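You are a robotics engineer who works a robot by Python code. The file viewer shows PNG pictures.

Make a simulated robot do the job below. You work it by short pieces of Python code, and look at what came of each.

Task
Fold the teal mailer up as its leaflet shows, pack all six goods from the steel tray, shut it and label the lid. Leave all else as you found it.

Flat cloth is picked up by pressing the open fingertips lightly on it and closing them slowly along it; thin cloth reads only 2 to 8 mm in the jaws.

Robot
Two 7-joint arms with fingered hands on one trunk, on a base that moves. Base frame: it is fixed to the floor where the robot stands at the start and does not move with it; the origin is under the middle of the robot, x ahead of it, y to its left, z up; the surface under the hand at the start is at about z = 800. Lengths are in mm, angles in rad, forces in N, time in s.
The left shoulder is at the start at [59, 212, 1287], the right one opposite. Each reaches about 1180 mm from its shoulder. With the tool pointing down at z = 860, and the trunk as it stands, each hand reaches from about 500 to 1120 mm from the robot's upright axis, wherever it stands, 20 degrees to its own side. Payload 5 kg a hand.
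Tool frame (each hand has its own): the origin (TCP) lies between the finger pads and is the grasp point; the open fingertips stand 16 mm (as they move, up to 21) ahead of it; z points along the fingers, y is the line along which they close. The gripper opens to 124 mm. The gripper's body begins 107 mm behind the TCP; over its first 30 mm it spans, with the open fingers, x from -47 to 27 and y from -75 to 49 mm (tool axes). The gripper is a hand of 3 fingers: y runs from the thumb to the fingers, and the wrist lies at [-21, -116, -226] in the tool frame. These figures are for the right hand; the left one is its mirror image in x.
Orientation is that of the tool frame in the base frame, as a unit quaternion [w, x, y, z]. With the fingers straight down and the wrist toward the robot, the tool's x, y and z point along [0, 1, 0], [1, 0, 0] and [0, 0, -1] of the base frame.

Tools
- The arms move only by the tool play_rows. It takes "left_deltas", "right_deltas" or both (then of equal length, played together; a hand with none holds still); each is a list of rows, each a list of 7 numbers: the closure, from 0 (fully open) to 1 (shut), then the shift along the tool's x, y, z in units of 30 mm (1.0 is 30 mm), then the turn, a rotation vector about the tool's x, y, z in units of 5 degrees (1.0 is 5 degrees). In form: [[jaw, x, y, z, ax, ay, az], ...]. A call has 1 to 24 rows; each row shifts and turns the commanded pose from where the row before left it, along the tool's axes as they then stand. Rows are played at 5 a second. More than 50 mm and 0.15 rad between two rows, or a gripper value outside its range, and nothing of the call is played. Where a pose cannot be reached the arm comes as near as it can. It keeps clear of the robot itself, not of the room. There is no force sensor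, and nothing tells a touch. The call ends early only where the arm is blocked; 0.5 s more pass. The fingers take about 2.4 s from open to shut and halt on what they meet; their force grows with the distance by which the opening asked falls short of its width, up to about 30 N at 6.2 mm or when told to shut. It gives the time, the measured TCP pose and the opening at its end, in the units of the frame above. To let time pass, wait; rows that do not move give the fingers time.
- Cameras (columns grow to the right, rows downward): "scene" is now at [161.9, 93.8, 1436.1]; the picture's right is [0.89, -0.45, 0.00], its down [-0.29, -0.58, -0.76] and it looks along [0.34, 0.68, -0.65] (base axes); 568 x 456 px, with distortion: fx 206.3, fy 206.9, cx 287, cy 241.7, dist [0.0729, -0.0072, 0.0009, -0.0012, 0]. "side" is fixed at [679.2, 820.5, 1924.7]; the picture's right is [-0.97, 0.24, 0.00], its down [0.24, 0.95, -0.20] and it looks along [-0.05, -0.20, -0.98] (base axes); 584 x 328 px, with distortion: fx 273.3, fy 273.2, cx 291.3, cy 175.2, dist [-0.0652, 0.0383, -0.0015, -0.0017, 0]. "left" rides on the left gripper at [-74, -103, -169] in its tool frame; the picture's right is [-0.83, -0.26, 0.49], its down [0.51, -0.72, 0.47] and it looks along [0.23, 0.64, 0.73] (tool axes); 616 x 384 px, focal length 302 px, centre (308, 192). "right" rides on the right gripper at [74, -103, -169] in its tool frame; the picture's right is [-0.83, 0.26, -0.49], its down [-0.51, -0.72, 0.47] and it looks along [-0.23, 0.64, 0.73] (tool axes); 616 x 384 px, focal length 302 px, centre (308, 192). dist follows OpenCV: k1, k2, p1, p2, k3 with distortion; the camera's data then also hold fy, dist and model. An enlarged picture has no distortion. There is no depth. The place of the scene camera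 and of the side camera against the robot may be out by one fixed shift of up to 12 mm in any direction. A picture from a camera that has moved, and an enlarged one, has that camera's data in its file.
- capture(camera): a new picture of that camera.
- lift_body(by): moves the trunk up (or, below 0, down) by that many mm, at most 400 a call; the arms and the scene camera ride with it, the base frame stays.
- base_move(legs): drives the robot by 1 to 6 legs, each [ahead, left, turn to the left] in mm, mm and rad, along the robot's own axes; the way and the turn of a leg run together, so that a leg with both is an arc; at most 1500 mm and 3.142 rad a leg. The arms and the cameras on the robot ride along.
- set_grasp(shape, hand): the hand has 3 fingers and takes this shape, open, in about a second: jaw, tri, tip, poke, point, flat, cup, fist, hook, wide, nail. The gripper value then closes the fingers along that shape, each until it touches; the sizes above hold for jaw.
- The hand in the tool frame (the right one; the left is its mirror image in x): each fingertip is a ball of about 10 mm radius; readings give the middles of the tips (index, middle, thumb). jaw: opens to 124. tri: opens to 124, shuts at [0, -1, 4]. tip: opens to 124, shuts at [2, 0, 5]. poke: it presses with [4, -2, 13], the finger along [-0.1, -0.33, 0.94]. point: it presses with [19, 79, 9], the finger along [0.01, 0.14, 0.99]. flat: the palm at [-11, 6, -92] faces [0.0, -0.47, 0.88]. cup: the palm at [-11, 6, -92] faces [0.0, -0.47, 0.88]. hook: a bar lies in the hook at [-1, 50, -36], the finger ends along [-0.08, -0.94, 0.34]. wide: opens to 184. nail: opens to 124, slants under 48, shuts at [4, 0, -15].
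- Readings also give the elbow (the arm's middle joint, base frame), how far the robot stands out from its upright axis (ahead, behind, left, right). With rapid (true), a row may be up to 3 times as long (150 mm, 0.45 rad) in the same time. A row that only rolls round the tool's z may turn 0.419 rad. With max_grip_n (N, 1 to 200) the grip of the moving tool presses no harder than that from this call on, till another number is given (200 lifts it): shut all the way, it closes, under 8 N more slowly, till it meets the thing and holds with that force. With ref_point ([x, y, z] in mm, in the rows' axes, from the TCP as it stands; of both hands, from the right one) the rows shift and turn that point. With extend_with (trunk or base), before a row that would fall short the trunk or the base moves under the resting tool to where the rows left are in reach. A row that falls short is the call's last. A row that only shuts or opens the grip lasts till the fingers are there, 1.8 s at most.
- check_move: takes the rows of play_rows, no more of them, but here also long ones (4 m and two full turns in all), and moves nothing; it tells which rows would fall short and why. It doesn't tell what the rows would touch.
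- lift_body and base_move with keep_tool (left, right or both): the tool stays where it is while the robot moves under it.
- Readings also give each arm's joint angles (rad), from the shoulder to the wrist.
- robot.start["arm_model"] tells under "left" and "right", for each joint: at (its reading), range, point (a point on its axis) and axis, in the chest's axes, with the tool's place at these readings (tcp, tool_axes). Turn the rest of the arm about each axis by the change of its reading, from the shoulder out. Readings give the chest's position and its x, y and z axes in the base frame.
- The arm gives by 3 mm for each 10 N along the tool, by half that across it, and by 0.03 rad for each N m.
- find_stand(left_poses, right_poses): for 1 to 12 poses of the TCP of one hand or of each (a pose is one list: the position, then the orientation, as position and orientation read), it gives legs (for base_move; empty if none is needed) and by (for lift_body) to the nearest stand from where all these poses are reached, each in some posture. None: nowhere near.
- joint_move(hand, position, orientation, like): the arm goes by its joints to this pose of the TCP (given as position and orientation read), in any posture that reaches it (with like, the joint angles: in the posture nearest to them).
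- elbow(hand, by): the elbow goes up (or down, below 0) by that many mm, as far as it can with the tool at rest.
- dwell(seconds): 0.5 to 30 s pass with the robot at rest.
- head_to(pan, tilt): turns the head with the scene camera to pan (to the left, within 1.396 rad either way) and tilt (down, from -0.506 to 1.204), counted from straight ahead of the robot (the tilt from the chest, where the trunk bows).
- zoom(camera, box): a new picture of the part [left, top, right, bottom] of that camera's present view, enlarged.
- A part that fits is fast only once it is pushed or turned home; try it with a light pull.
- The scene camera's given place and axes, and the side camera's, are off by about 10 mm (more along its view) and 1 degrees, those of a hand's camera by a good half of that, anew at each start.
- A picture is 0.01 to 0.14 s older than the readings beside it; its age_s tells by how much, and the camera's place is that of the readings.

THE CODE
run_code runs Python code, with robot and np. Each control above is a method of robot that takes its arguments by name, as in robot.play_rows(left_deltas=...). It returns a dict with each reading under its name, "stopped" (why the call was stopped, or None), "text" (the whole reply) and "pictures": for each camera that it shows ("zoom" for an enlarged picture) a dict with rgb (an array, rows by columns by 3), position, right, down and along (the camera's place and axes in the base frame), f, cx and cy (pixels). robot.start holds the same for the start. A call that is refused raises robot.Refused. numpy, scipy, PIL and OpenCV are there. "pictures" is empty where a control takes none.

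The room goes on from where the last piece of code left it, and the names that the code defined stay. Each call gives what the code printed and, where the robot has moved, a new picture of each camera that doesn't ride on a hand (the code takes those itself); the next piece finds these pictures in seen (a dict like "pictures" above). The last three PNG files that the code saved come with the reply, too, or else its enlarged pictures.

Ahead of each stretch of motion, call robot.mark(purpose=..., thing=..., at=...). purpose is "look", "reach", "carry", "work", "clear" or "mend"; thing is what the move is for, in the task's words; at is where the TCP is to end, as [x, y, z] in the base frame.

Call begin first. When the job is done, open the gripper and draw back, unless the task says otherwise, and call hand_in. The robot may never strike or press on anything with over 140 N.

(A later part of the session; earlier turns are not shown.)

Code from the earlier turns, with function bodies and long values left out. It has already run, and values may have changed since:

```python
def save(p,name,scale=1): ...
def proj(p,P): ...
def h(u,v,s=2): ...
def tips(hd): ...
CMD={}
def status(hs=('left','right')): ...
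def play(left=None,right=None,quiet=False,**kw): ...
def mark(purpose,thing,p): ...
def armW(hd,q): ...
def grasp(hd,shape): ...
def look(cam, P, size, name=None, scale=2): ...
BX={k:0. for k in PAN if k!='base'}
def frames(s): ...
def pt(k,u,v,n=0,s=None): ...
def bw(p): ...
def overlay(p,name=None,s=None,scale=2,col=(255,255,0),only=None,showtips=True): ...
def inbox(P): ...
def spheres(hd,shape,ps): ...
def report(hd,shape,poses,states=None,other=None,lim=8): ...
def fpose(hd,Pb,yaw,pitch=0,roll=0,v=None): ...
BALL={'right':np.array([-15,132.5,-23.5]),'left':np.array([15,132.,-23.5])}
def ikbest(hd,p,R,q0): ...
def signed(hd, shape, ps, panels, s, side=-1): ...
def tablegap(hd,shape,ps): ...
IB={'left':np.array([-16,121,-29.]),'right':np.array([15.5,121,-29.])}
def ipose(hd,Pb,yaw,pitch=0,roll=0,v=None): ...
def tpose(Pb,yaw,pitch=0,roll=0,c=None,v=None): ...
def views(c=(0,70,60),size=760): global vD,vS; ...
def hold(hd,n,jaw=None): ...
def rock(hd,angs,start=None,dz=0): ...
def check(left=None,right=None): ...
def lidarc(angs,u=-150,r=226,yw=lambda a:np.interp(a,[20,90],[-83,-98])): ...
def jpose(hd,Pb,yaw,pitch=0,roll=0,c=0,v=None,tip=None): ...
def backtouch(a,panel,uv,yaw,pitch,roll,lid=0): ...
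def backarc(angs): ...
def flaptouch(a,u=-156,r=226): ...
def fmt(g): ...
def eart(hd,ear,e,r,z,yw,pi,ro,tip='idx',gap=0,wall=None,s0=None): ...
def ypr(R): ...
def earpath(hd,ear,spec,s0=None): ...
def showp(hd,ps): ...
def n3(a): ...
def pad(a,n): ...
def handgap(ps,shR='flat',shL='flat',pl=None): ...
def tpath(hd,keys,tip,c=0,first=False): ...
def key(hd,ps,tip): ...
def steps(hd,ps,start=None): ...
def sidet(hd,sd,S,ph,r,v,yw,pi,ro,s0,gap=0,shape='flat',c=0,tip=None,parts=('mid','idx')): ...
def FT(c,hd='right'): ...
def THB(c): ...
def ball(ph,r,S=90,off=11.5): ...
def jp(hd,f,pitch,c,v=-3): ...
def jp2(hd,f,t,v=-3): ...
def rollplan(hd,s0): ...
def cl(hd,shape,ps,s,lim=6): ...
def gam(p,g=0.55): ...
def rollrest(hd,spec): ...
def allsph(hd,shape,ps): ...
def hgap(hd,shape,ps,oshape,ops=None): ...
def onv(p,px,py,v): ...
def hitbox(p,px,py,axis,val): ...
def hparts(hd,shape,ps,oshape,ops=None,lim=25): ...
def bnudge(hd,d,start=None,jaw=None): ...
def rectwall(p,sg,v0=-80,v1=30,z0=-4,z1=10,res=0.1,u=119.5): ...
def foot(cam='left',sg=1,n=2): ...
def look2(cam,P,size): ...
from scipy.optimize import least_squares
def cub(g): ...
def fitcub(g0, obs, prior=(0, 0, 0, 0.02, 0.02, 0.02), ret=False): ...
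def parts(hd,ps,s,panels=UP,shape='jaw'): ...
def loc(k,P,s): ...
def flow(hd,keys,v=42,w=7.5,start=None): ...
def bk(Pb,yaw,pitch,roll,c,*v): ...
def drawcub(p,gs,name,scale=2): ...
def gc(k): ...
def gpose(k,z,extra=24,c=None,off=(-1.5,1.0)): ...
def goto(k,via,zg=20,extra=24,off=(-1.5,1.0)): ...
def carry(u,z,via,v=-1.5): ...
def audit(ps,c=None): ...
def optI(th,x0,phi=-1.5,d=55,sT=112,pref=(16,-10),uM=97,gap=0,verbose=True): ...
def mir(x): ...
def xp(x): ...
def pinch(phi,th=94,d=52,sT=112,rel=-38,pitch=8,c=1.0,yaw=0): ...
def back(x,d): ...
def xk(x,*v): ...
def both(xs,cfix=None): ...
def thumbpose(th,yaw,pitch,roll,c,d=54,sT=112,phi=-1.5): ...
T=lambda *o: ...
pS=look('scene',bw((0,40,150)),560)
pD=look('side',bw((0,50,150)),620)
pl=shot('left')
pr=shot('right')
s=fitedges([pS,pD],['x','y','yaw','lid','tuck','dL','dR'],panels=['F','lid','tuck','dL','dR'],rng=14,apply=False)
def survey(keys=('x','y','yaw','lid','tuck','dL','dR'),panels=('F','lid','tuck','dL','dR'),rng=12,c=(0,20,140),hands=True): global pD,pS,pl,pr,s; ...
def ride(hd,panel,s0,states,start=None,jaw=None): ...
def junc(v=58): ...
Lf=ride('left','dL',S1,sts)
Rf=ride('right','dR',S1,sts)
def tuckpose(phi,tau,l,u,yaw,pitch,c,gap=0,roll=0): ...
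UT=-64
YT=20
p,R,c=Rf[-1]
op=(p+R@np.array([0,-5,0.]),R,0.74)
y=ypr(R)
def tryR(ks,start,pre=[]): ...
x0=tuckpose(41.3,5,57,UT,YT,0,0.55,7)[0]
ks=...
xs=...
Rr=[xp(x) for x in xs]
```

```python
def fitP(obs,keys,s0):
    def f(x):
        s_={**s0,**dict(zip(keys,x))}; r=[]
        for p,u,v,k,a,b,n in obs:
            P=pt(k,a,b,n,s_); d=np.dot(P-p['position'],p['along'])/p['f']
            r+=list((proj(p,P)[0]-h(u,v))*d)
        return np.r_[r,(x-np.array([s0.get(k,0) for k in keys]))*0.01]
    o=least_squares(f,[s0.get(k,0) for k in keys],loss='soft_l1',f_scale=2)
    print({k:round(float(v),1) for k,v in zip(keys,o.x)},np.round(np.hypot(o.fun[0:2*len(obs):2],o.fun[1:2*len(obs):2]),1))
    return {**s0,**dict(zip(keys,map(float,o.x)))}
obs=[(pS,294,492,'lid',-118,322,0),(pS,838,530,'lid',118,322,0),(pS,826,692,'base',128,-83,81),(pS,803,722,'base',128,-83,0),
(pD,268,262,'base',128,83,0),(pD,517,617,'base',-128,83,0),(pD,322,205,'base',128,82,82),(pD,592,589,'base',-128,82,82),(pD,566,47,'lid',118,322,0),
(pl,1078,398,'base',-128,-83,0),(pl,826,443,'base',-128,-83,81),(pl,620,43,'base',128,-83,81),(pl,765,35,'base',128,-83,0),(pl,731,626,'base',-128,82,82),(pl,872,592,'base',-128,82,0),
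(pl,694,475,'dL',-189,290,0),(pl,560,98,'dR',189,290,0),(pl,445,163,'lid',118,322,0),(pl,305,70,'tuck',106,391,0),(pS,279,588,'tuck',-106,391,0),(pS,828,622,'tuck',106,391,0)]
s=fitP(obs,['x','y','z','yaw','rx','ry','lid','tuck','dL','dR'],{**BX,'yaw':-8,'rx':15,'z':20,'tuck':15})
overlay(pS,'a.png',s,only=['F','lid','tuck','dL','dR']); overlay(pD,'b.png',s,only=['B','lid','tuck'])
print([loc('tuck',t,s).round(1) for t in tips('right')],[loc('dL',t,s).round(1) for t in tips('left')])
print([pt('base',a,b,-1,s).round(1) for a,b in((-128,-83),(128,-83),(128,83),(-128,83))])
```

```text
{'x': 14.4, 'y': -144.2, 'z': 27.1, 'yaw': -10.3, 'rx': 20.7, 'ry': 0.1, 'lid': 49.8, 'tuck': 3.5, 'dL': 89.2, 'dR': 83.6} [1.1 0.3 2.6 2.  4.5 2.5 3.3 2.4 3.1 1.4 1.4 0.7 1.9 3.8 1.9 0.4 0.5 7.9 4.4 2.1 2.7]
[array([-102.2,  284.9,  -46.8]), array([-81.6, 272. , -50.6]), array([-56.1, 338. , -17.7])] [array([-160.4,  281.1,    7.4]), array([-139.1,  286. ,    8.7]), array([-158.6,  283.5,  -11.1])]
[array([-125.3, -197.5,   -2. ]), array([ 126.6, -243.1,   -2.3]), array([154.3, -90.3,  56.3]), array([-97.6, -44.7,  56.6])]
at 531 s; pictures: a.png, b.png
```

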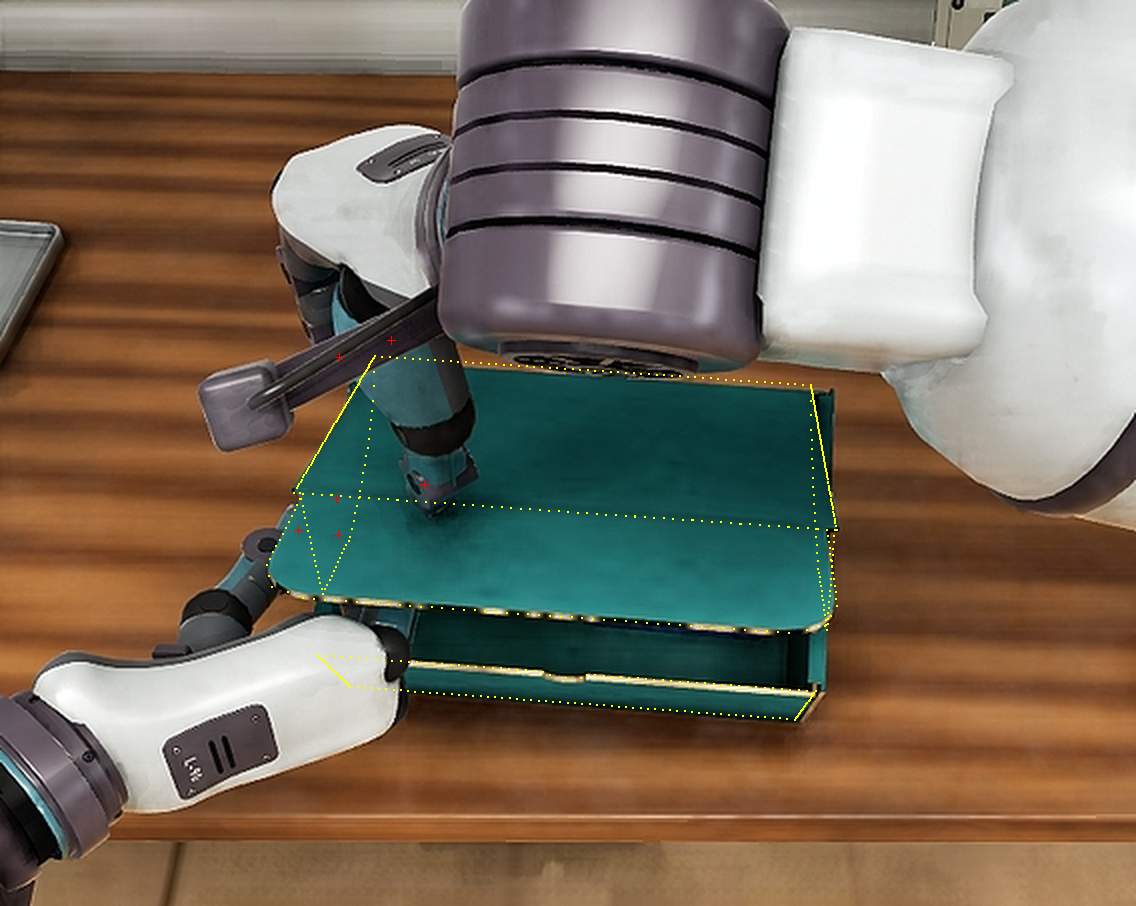

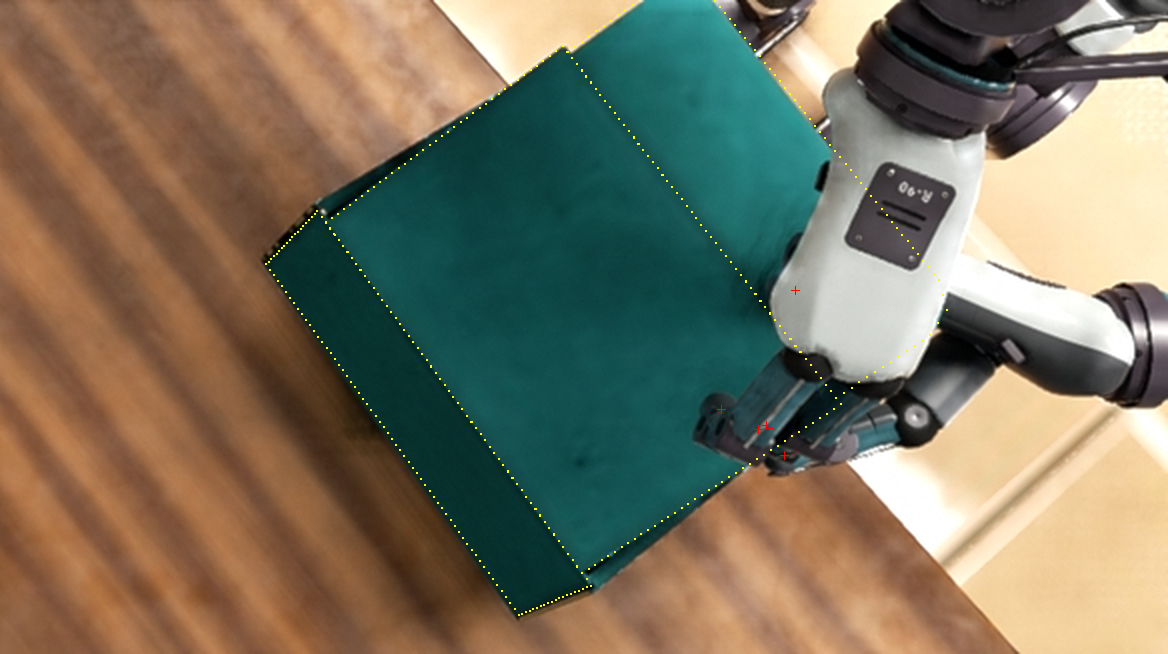

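```python
ST=dict(s)
def tilted(s0,rx,**kw):
    # same front bottom edge, other tilt
    E=pt('base',0,-83,-1,s0); s1={**s0,'rx':rx,**kw}; d=E-pt('base',0,-83,-1,s1)
    return {**s1,'x':s1['x']+d[0],'y':s1['y']+d[1],'z':s1['z']+d[2]}
sts=[tilted(ST,r,lid=f) for r,f in [(19,49.8),(16,49.6),(12.5,49.4),(9,49.2),(6,49),(3.5,49),(1.5,49),(0,49),(-0.6,49)]]
Lf=ride('left','dL',ST,sts); Rf=ride('right','tuck',ST,sts)
# right thumb: let off as the box comes down, and keep the hand's own pitch
R0=CMD['right'][1]; tb=THB(0.55)
Rf=[((p+R@tb)-frames(st)['tuck'][0][:,2]*g-R0@tb,R0,c) for (p,R,c),st,g in zip(Rf,sts,(2,4,5,6,7,8,9,10,10))]
print(steps('left',Lf),steps('right',Rf),check(left=Lf,right=Rf))
report('right','jaw',Rf,sts,lim=12); report('left','jaw',Lf,sts,lim=10); print(min(hgap('right','jaw',r,'jaw',l) for l,r in zip(Lf,Rf)))
print({k:round(v,1) for k,v in sts[-2].items() if k in('x','y','z','yaw','rx')})
```

```text
[(4, 1.6), (8, 3.2), (9, 3.7), (9, 3.7), (8, 3.2), (6, 2.5), (5, 2.0), (4, 1.5), (2, 0.6)] [(7, 0.0), (13, 0.0), (14, 0.0), (14, 0.0), (13, 0.0), (10, 0.0), (8, 0.0), (6, 0.0), (2, 0.0)] True
right 9 rows: th-tuck 3@0, th-lid 6@0
left 9 rows: th-dL -8@7, mid-dL 3@8, idx-dL 5@8, mid-lid 9@8, palm-tuck 10@8
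18.2
{'x': np.float64(15.4), 'y': np.float64(-138.6), 'yaw': -10.3, 'z': np.float64(-2.2), 'rx': 0}
at 531 s; pictures: scene, side
```

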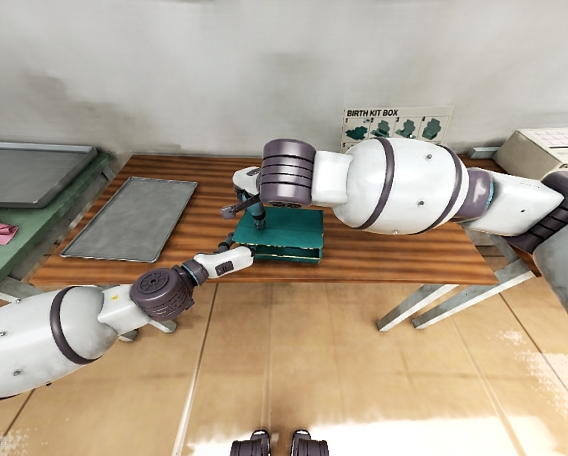

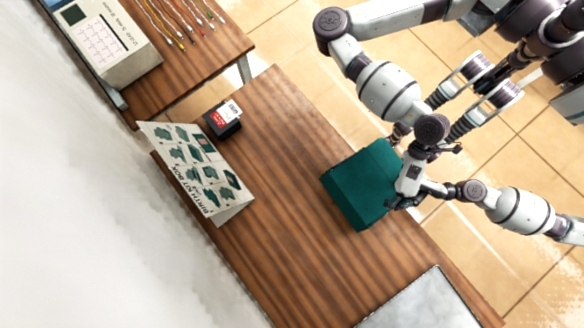

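```python
mark('mend','teal mailer',Lf[-1][0])
play(left=Lf,right=Rf)
BX.update({k:sts[-2][k] for k in('x','y','yaw','lid','tuck')}); BX.update(z=0,rx=0,ry=0,dL=89,dR=87)
survey(keys=('x','y','yaw','lid','tuck'),panels=('F','lid','tuck'),c=(0,0,130),rng=10)
```

```text
left p [ -97.6 -150.3  138.9] ypr [-96.5   1.4  56.5] err [ 1.3 -2.   2.8] [ 0.2 -0.1  0.1] w 0.0 jaw elb [-644. -479.  339.] q [ 1.35  1.08 -1.38  2.23  0.31 -0.5  -0.26]
   tips [[-96.9, -151.8, 130.6], [-93.4, -138.5, 149.5], [-115.2, -144.7, 136.6]] tool [[-7.7, 0.7, 3.4], [15.5, 3.1, 4.4], [0.4, -18.1, 4.0]]
right p [ -56.7 -119.3  227.8] ypr [22.   9.8 -0. ] err [-0.5 -0.6  1.7] [-0.1 -0.1  0.1] w 56.0 jaw elb [ 436. -399.  377.] q [ 1.69  0.58 -1.38  2.03  0.71 -1.22  1.  ]
   tips [[-77.9, -88.0, 229.2], [-55.3, -78.5, 229.0], [-43.6, -155.1, 217.2]] tool [[7.9, 36.7, 4.9], [-16.6, 37.0, 5.2], [1.2, -39.3, 3.9]]
fit {'x': 14.5, 'y': -139.5, 'yaw': -10.4, 'lid': 53.9, 'tuck': -16.7} n [145, 37] med 0.67
at 534 s; pictures: scene, side, a.png, b.png, c.png
```

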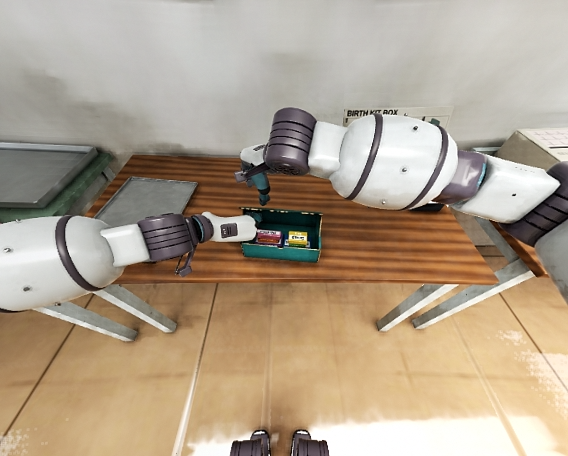

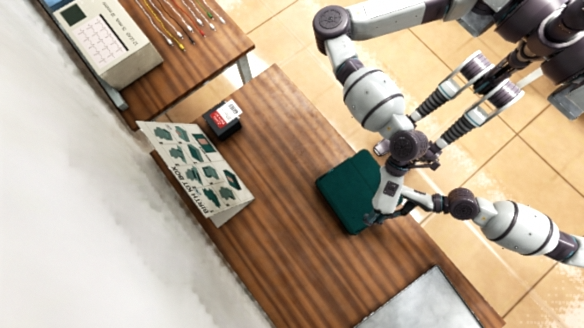

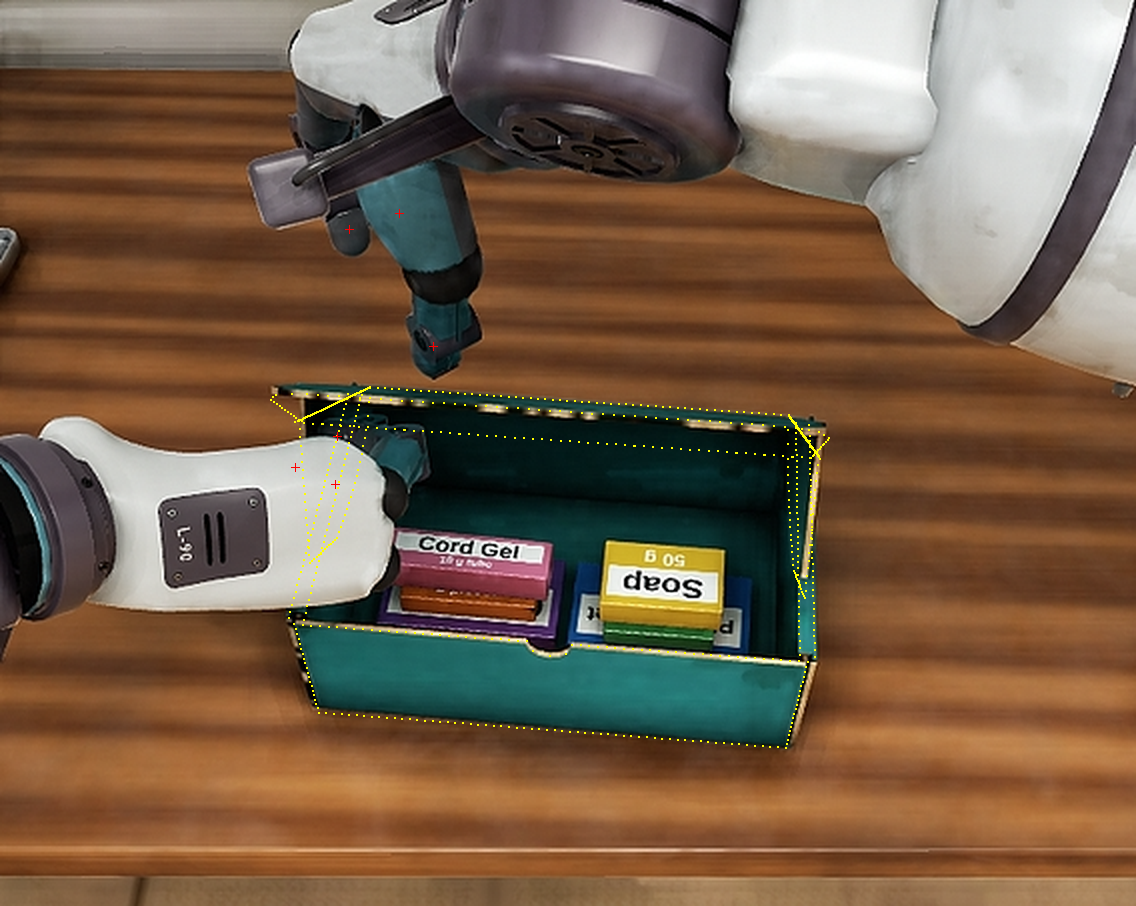

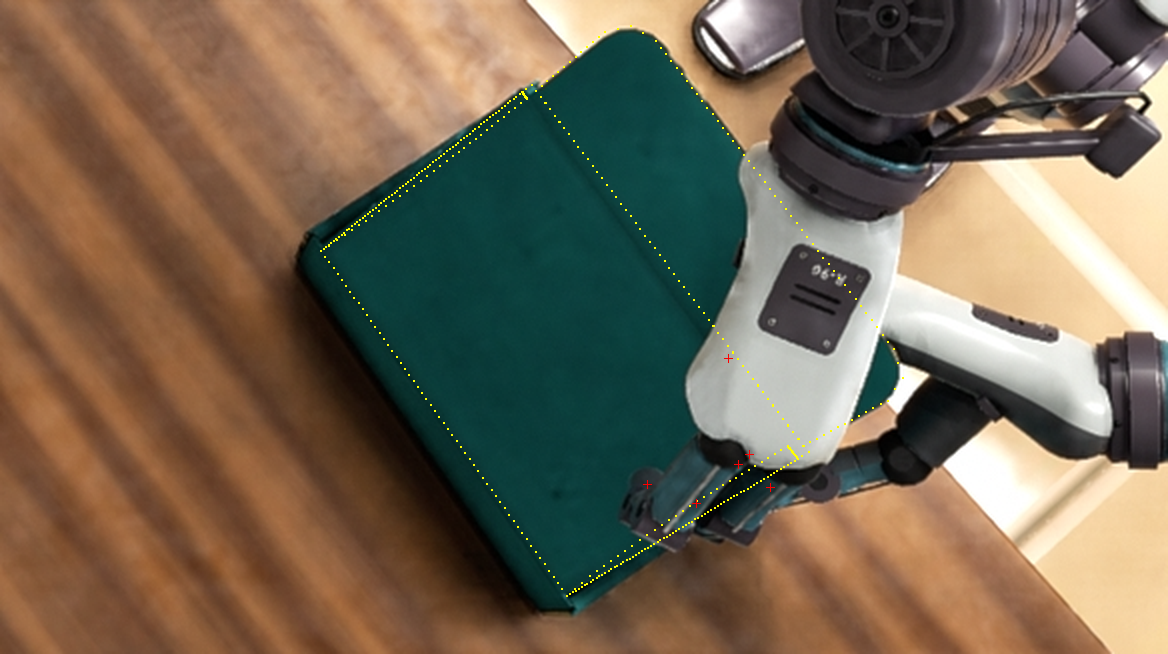

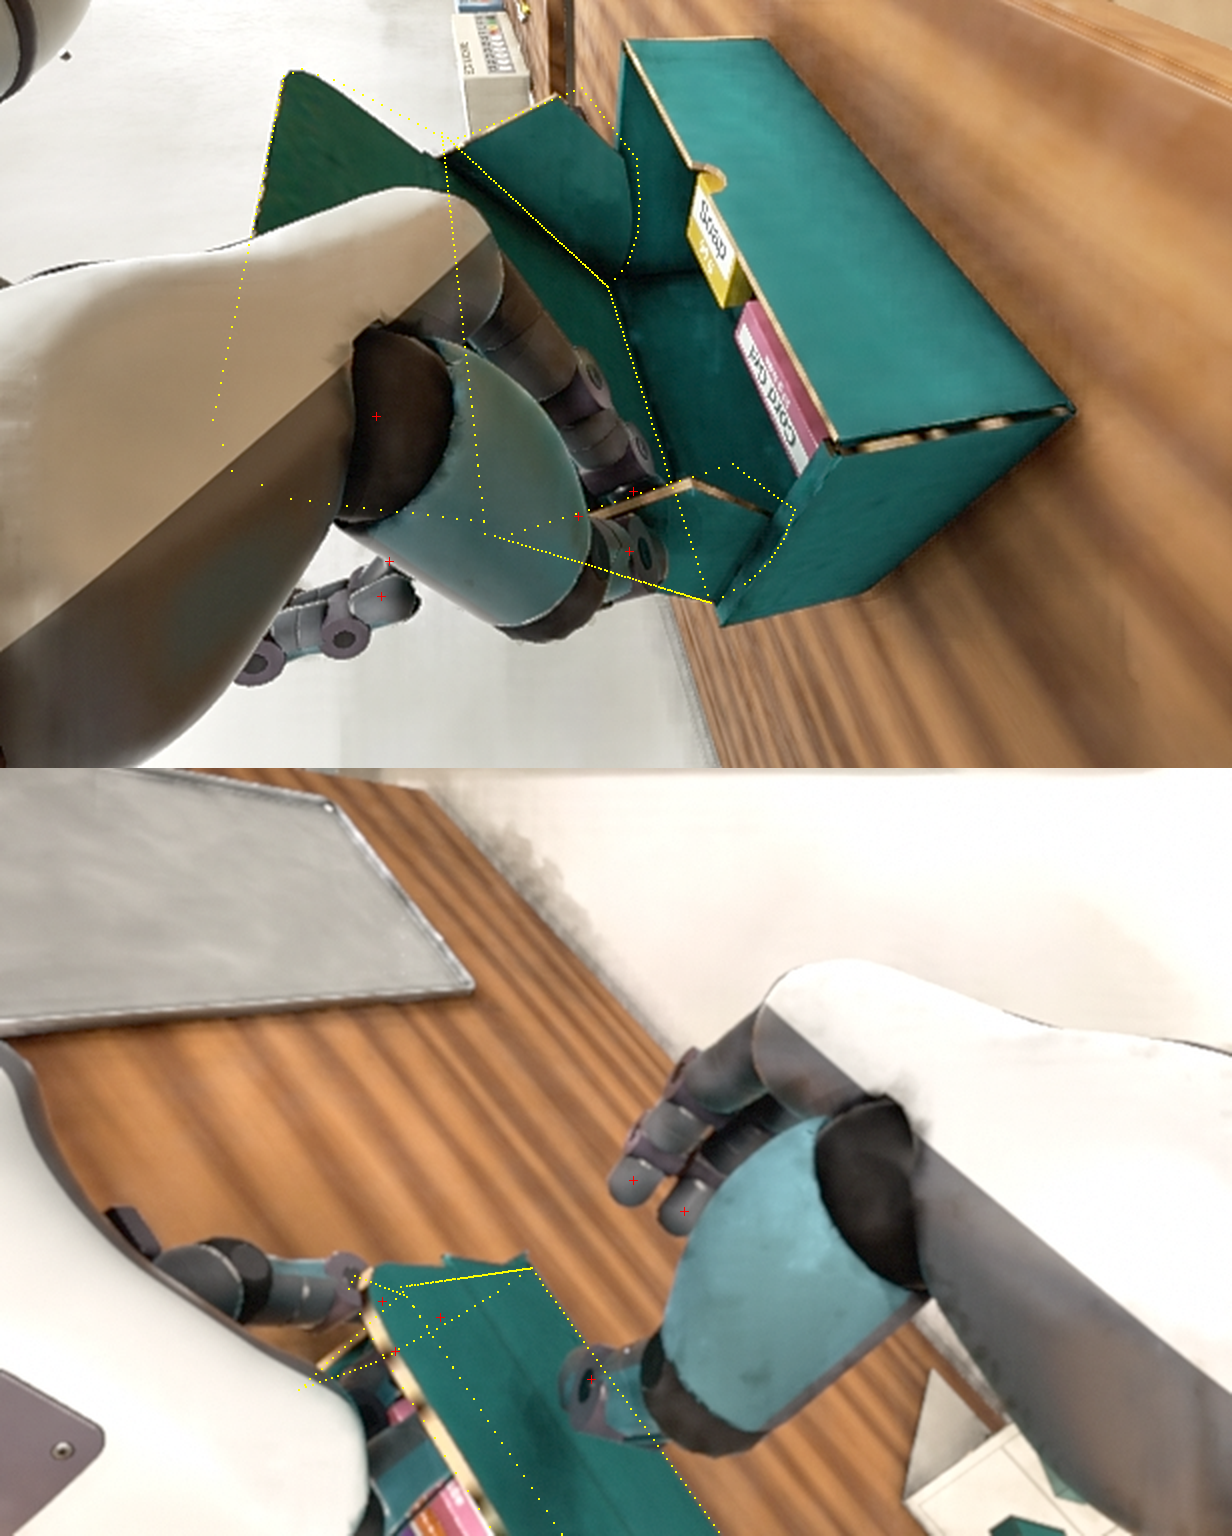

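```python
BX.update(x=14.8,y=-139.3,yaw=-10.4)
obs=[(pl,440,157,'lid',118,320,0),(pl,557,96,'dR',189,290,0),(pl,692,479,'dL',-189,290,0),(pl,295,70,'tuck',106,389,0),(pD,527,90,'lid',118,320,0),(pr,445,488,'lid',-118,320,0),
(pS,272,389,'tuck',-111,384,0),(pS,828,426,'tuck',111,384,0),(pS,806,578,'dR',189,290,0)]
s=fitP(obs,['lid','tuck','dL','dR'],{**BX,'lid':48,'tuck':2}); BX.update(s)
print(pt('dL',-189,290,0).round(1),inbox(pt('dL',-189,290,0)).round(1),inbox(pt('dL',-189,233,0)).round(1),inbox(pt('lid',0,322.5,0)).round(1))
print(BALL,IB)
```

```text
{'lid': 48.5, 'tuck': -0.4, 'dL': 87.7, 'dR': 88.2} [7.5 0.5 0.4 3.4 6.2 3.  0.5 0.2 1.1]
[-113.6 -174.7  117.9] [-119.9  -58.   117.9] [-119.9  -16.5   78.8] [ -0.  -32.1 192.5]
{'right': array([-15. , 132.5, -23.5]), 'left': array([ 15. , 132. , -23.5])} {'left': array([-16., 121., -29.]), 'right': array([ 15.5, 121. , -29. ])}
at 534 s; pictures: none, as the robot has not moved
```

```python
UT=-72; YT=24
SW={**BX,'lid':44.5,'tuck':0}
for ro in(-8,-4,0,4,8):
    ps=fpose('left',(-100,-38,89),-90,28,ro); print(ro,cl('left','flat',ps,SW,9))
ps=fpose('left',(-100,-38,89),-90,28,4); print(inbox(ps[0]).round(),{k:round(float((C[:,2]-r).min())) for k,(C,r) in spheres('left','flat',ps).items()})
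q,e,m=ikbest('left',ps[0],ps[1],np.array([1.2,1.1,-1.1,1.7,2.0,-0.8,-1.1])); print(q.round(2),e,m,armW('left',q)[3].round())
```

```text
-8 {'mid-eFL': 3.2, 'mid-dL': -3.4, 'mid-SL': -0.2, 'mid-spL': -0.9, 'mid-IL': -0.5, 'idx-F': 6.3, 'idx-eFL': 3.9, 'idx-SL': 2.7, 'idx-spL': 0.9, 'idx-IL': 0.9}
-4 {'mid-eFL': 3.2, 'mid-dL': -2.7, 'mid-SL': -0.1, 'mid-spL': -0.8, 'mid-IL': -0.4, 'idx-F': 4.8, 'idx-eFL': 2.5, 'idx-SL': 1.0, 'idx-spL': -0.8, 'idx-IL': -0.8}
0 {'mid-eFL': 3.2, 'mid-dL': -2.0, 'mid-SL': -0.1, 'mid-spL': -0.8, 'mid-IL': -0.4, 'idx-F': 3.6, 'idx-eFL': 1.3, 'idx-SL': -0.7, 'idx-spL': -2.3, 'idx-IL': -2.3}
4 {'mid-eFL': 3.1, 'mid-dL': -1.2, 'mid-SL': -0.1, 'mid-spL': -0.8, 'mid-IL': -0.4, 'idx-F': 2.7, 'idx-eFL': -0.6, 'idx-SL': -2.2, 'idx-spL': -3.5, 'idx-IL': -3.5}
8 {'mid-eFL': 2.9, 'mid-dL': -0.4, 'mid-SL': -0.2, 'mid-spL': -0.9, 'mid-IL': -0.5, 'idx-F': 2.1, 'idx-eFL': -2.6, 'idx-SL': -4.1, 'idx-spL': -4.8, 'idx-IL': -4.3}
[-205.  -51.    5.] {'palm': 89, 'wrist': 82, 'cam': 82, 'mid': 78, 'idx': 76, 'th': 71}
[ 1.09  0.94 -1.01  1.5   2.29 -1.07 -1.66] 0.00032203861929452855 0.5675173435015859 [-606. -486.  263.]
at 534 s; pictures: none, as the robot has not moved
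```

```python
p,R=CMD['left']; y=ypr(R); opL=(p+R@np.array([0,-7,0.]),R,0.74)
S41={**BX,'lid':41,'tuck':0}
ks=[(opL[0]-R[:,2]*24,y[0],y[1],y[2],0.74,20),(opL[0]-R[:,2]*52+[-16,0,-4],y[0],y[1],y[2]-3,0.74,24),bk((-200,-80,150),-90,10,36,0.5),bk((-272,-66,120),-90,22,2,0.2)]
Ll=flow('left',ks,start=opL)
report('left','jaw',Ll,[{'lid':45}]*2+[{'lid':41}],lim=14); report('left','jaw',Ll,lim=14); print(len(Ll),check(left=[opL]+Ll),cl('left','flat',Ll[-1],S41,40))
xr=tuckpose(41,0,52,UT,YT,0,0.55,1.5)[0]
Rr=flow('right',[xk(xr+[0,16,6,0,0,0,0],14),xk(xr,12)])
report('right','jaw',Rr,lim=14); print(steps('right',Rr),check(right=Rr),min(hgap('left','jaw',l,'jaw',Rr[-1]) for l in Ll))
```

```text
left 11 rows: th-dL 11@0, mid-dL 14@1
left 11 rows: th-dL 12@0, mid-dL 12@2, mid-lid 13@0
11 True {'mid-dL': 35.3}
right 5 rows: 
[(20, 6.0), (14, 4.5), (7, 2.4), (4, 0.2), (14, 0.0)] True 51.4
at 534 s; pictures: scene, side
```

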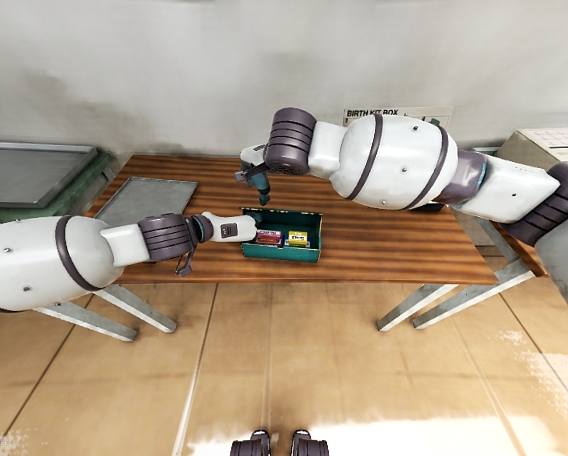

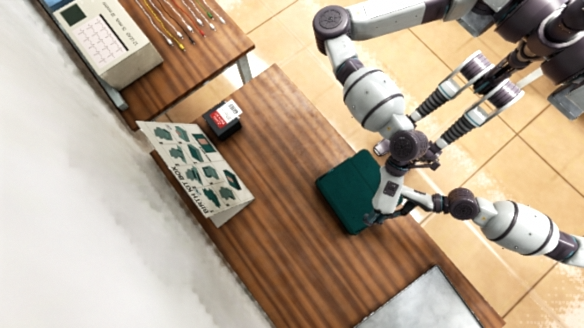

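```python
Rr=flow('right',[xk(xr,14)]); report('right','jaw',Rr,lim=14)
mark('mend','tuck flap of the teal mailer',Rr[-1][0])
play(right=Rr,quiet=True)
mark('clear','dust flap of the teal mailer',Ll[-1][0])
play(left=[(CMD['left'][0],CMD['left'][1],0.74),opL],quiet=True)
play(left=Ll)
grasp('left','flat'); status()
BX.update(lid=41,tuck=0)
survey(keys=('x','y','yaw','lid'),panels=('F','lid','tuck','dL'),c=(0,0,130),rng=10)
```

```text
right 3 rows: 
left p [-264.  -155.8  120.6] ypr [-100.9   22.2    2.2] err [ 0.6 -0.7  0.6] [ 0.2 -0.3 -0.4] w 89.0 jaw elb [-659. -475.  415.] q [ 1.68  1.16 -1.6   1.63  2.54 -1.04 -1.66]
   tips [[-214.1, -174.9, 136.1], [-209.9, -150.1, 136.9], [-313.1, -145.9, 97.2]] tool [[-9.5, 54.6, 5.2], [15.7, 54.4, 5.2], [0.3, -55.2, 2.7]]
left p [-263.8 -156.5  120.8] ypr [-100.6   22.     2. ] err [ 0.8 -1.4  0.8] [-0.   0.  -0.2] w 118.8 flat elb [-660. -475.  422.] q [ 1.68  1.16 -1.6   1.63  2.54 -1.04 -1.65]
   tips [[-170.9, -190.3, 188.3], [-154.4, -162.4, 183.7], [-236.1, -224.6, 194.0]] tool [[-15.1, 115.7, -26.6], [15.0, 124.3, -17.1], [-59.9, 64.3, -55.1]]
right p [ -72.6 -126.4  258.8] ypr [13.7 -0.3 -0.1] err [-0.4  1.3  0.5] [-0.3 -0.2  0.1] w 54.8 jaw elb [ 392. -365.  409.] q [ 1.78  0.47 -1.35  1.96  0.89 -1.46  1.09]
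   tips [[-88.9, -92.7, 253.7], [-65.2, -86.6, 253.4], [-63.6, -163.6, 255.0]] tool [[7.9, 36.7, 4.9], [-16.6, 37.0, 5.2], [0.0, -38.2, 4.0]]
fit {'x': 16.2, 'y': -138.2, 'yaw': -10.6, 'lid': 42.3} n [127, 39] med 0.47
at 541 s; pictures: scene, side, a.png, b.png, c.png
```

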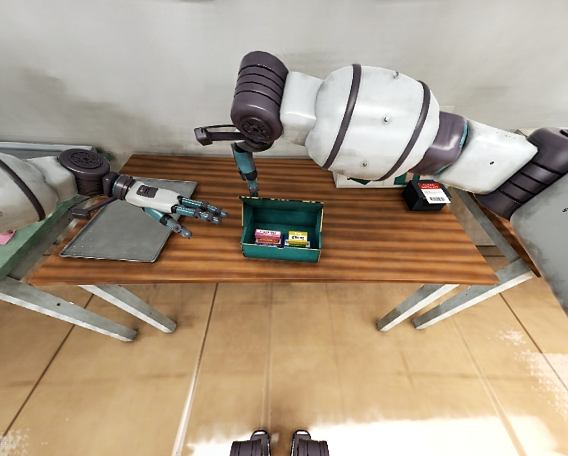

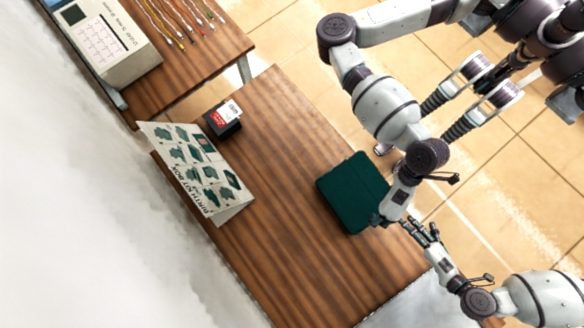

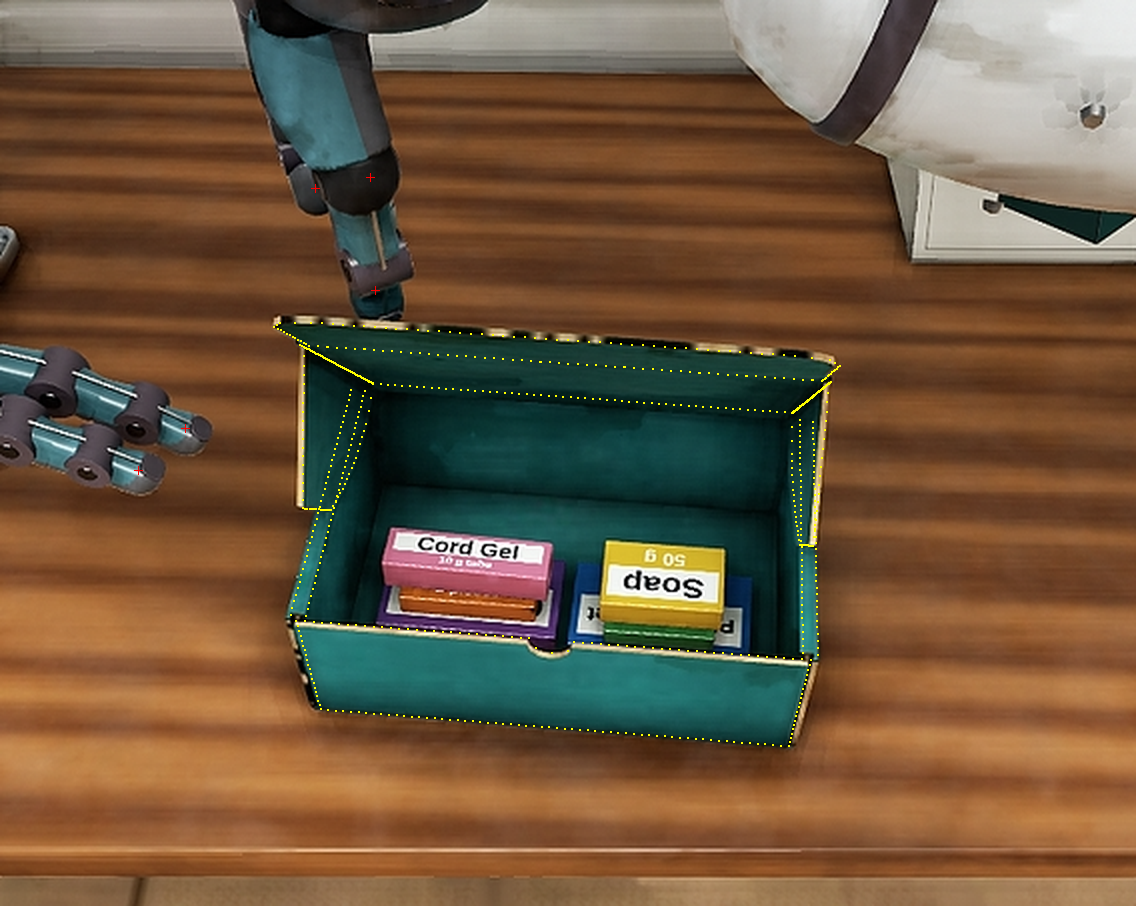

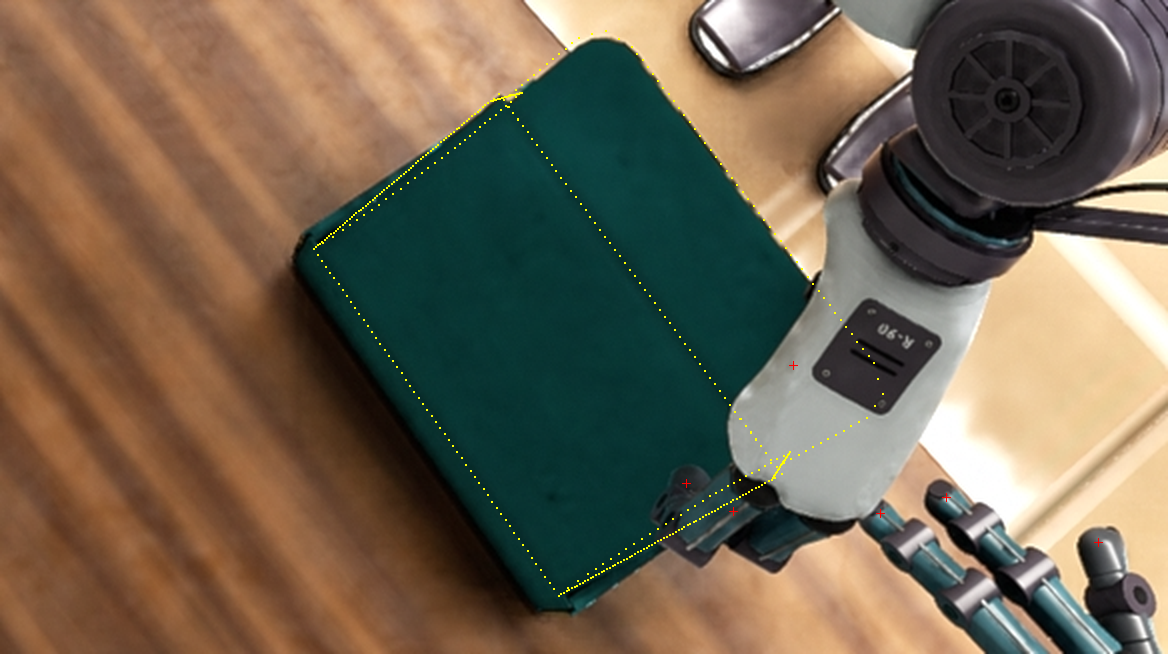

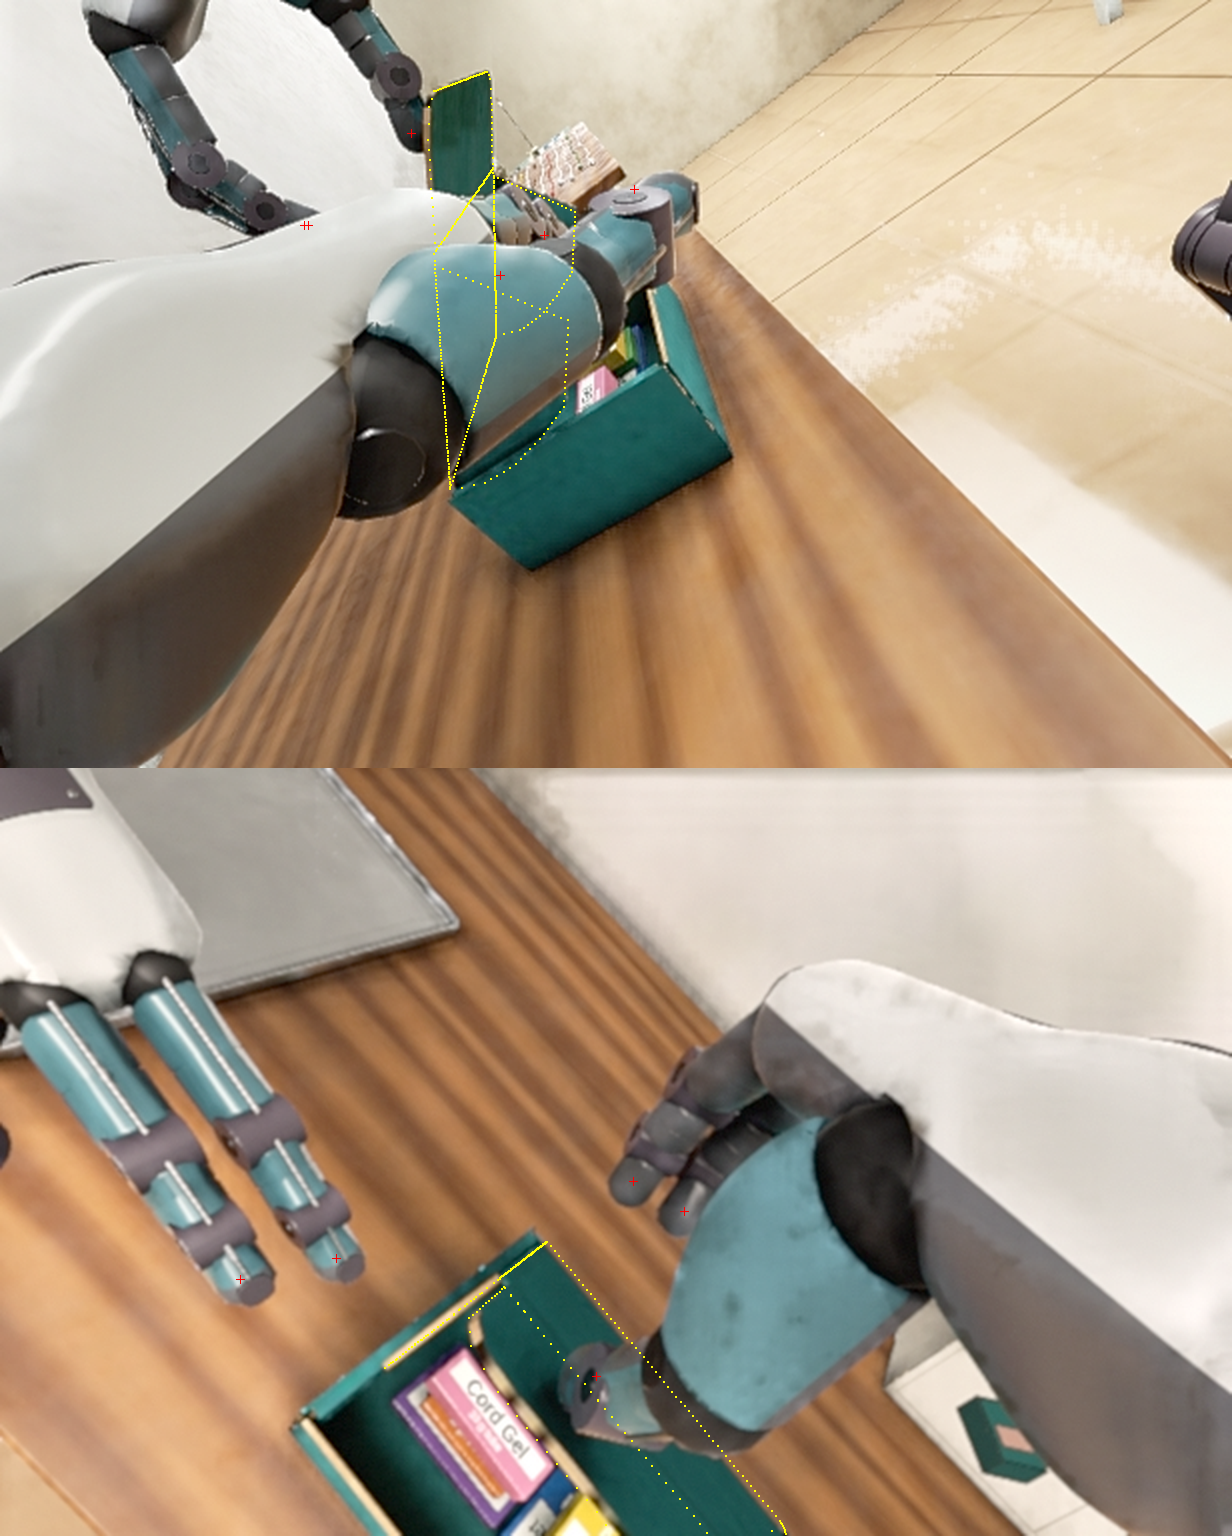

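```python
BX.update(x=15.8,y=-138.6,yaw=-10.5,lid=42.3)
k0=key('left',(CMD['left'][0],CMD['left'][1],0),BALL['left']); print(np.round(k0[1]),np.round(k0[2:],1))
YL=-86
Ll=tpath('left',[k0,(3,(-165,-52,122),YL-2,26,-2),(2,(-125,-51,100),YL,27,-5),(2,(-98,-46,94),YL,27,-5),(1,(-96,-41,90),YL,27,-5),(1,(-96,-40,84),YL,27,-5),(1,(-96,-40,77),YL,27,-5),(1,(-96,-40,75),YL,27,-5)],BALL['left'])
for p in Ll: print(inbox(p[0]+p[1]@BALL['left']).round(),cl('left','flat',p,BX,5))
print(steps('left',Ll),check(left=Ll))
```

```text
[-159.  -53.  192.] [-89.9  22.    2.    0. ]
[-163.  -53.  163.] {}
[-165.  -52.  140.] {}
[-165.  -52.  122.] {}
[-149.  -52.  109.] {}
[-125.  -51.  100.] {}
[-108.  -49.   97.] {}
[-98. -46.  94.] {'mid-dL': 3.5, 'mid-spL': 4.6, 'mid-IL': 4.6, 'idx-F': 3.7}
[-96. -41.  90.] {'mid-eFL': 4.9, 'mid-dL': 2.2, 'mid-SL': 2.7, 'mid-spL': 0.6, 'mid-IL': 0.6, 'idx-F': 3.0, 'idx-SL': 2.8, 'idx-spL': 2.8, 'idx-IL': 2.8}
[-96. -40.  84.] {'mid-eFL': -0.8, 'mid-SL': -3.3, 'mid-spL': -5.4, 'mid-IL': -5.4, 'idx-F': 0.6, 'idx-eFL': -0.5, 'idx-SL': -3.1, 'idx-spL': -3.2, 'idx-IL': -3.2}
[-96. -40.  77.] {'mid-eFL': -6.8, 'mid-SL': -10.3, 'mid-spL': -12.0, 'mid-IL': -12.0, 'idx-F': -0.6, 'idx-eFL': -6.6, 'idx-SL': -10.1, 'idx-spL': -10.2, 'idx-IL': -10.2}
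[-96. -40.  75.] {'mid-eFL': -8.1, 'mid-SL': -12.2, 'mid-spL': -12.3, 'mid-IL': -12.2, 'idx-F': -0.9, 'idx-eFL': -7.6, 'idx-SL': -11.8, 'idx-spL': -11.8, 'idx-IL': -10.8}
[(32, 2.1), (26, 1.8), (19, 1.6), (22, 1.8), (26, 1.1), (17, 0.0), (11, 0.0), (7, 0.0), (6, 0.0), (7, 0.0), (2, 0.0)] True
at 541 s; pictures: scene, side
```

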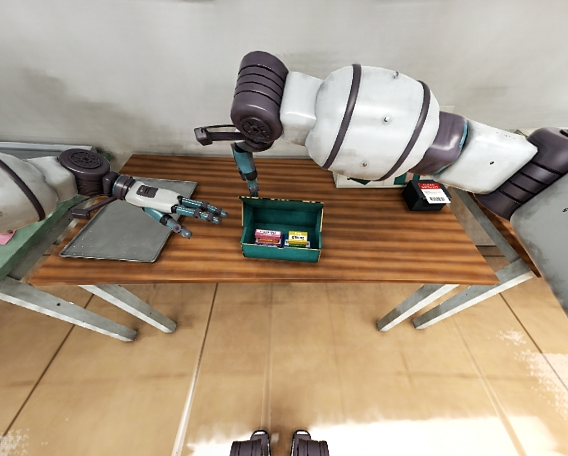

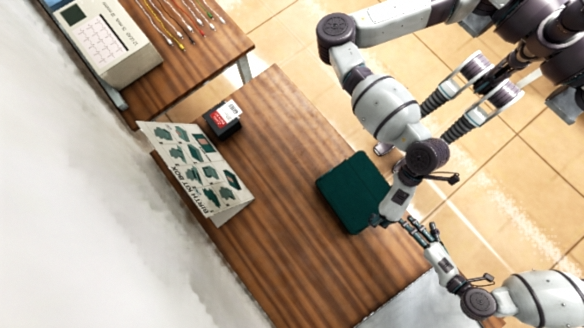

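```python
mark('reach','teal mailer',Ll[-1][0])
play(left=Ll)
print([inbox(t).round(1) for t in tips('left')])
survey(keys=('x','y','yaw','lid'),panels=('F','lid','tuck','dL'),c=(0,0,130),rng=8,hands=False)
save(gam(look('scene',bw((-118,-40,95)),160),0.7),'b.png')
save(gam(look('left',bw((-118,-40,95)),200),0.7),'c.png')
```

```text
left p [-193.3 -166.8    0.3] ypr [-96.7  27.9  -4.7] err [ 1.4 -1.6  4.9] [ 0.2 -0.9 -0. ] w 0.2 flat elb [-611. -448.  318.] q [ 1.36  0.97 -1.43  1.47  2.54 -1.02 -1.7 ]
   tips [[-105.2, -190.1, 87.8], [-86.6, -161.8, 85.4], [-167.7, -216.2, 87.6]] tool [[-15.8, 120.7, -33.9], [15.1, 133.0, -27.2], [-51.1, 68.4, -58.6]]
[array([-109.6,  -72.7,   87.8]), array([-96.4, -41.5,  85.4]), array([-166.3, -109.7,   87.6])]
fit {'x': 16.2, 'y': -138.2, 'yaw': -10.7, 'lid': 42.4} n [127, 37] med 0.4
at 543 s; pictures: scene, side, a.png, b.png, c.png
```

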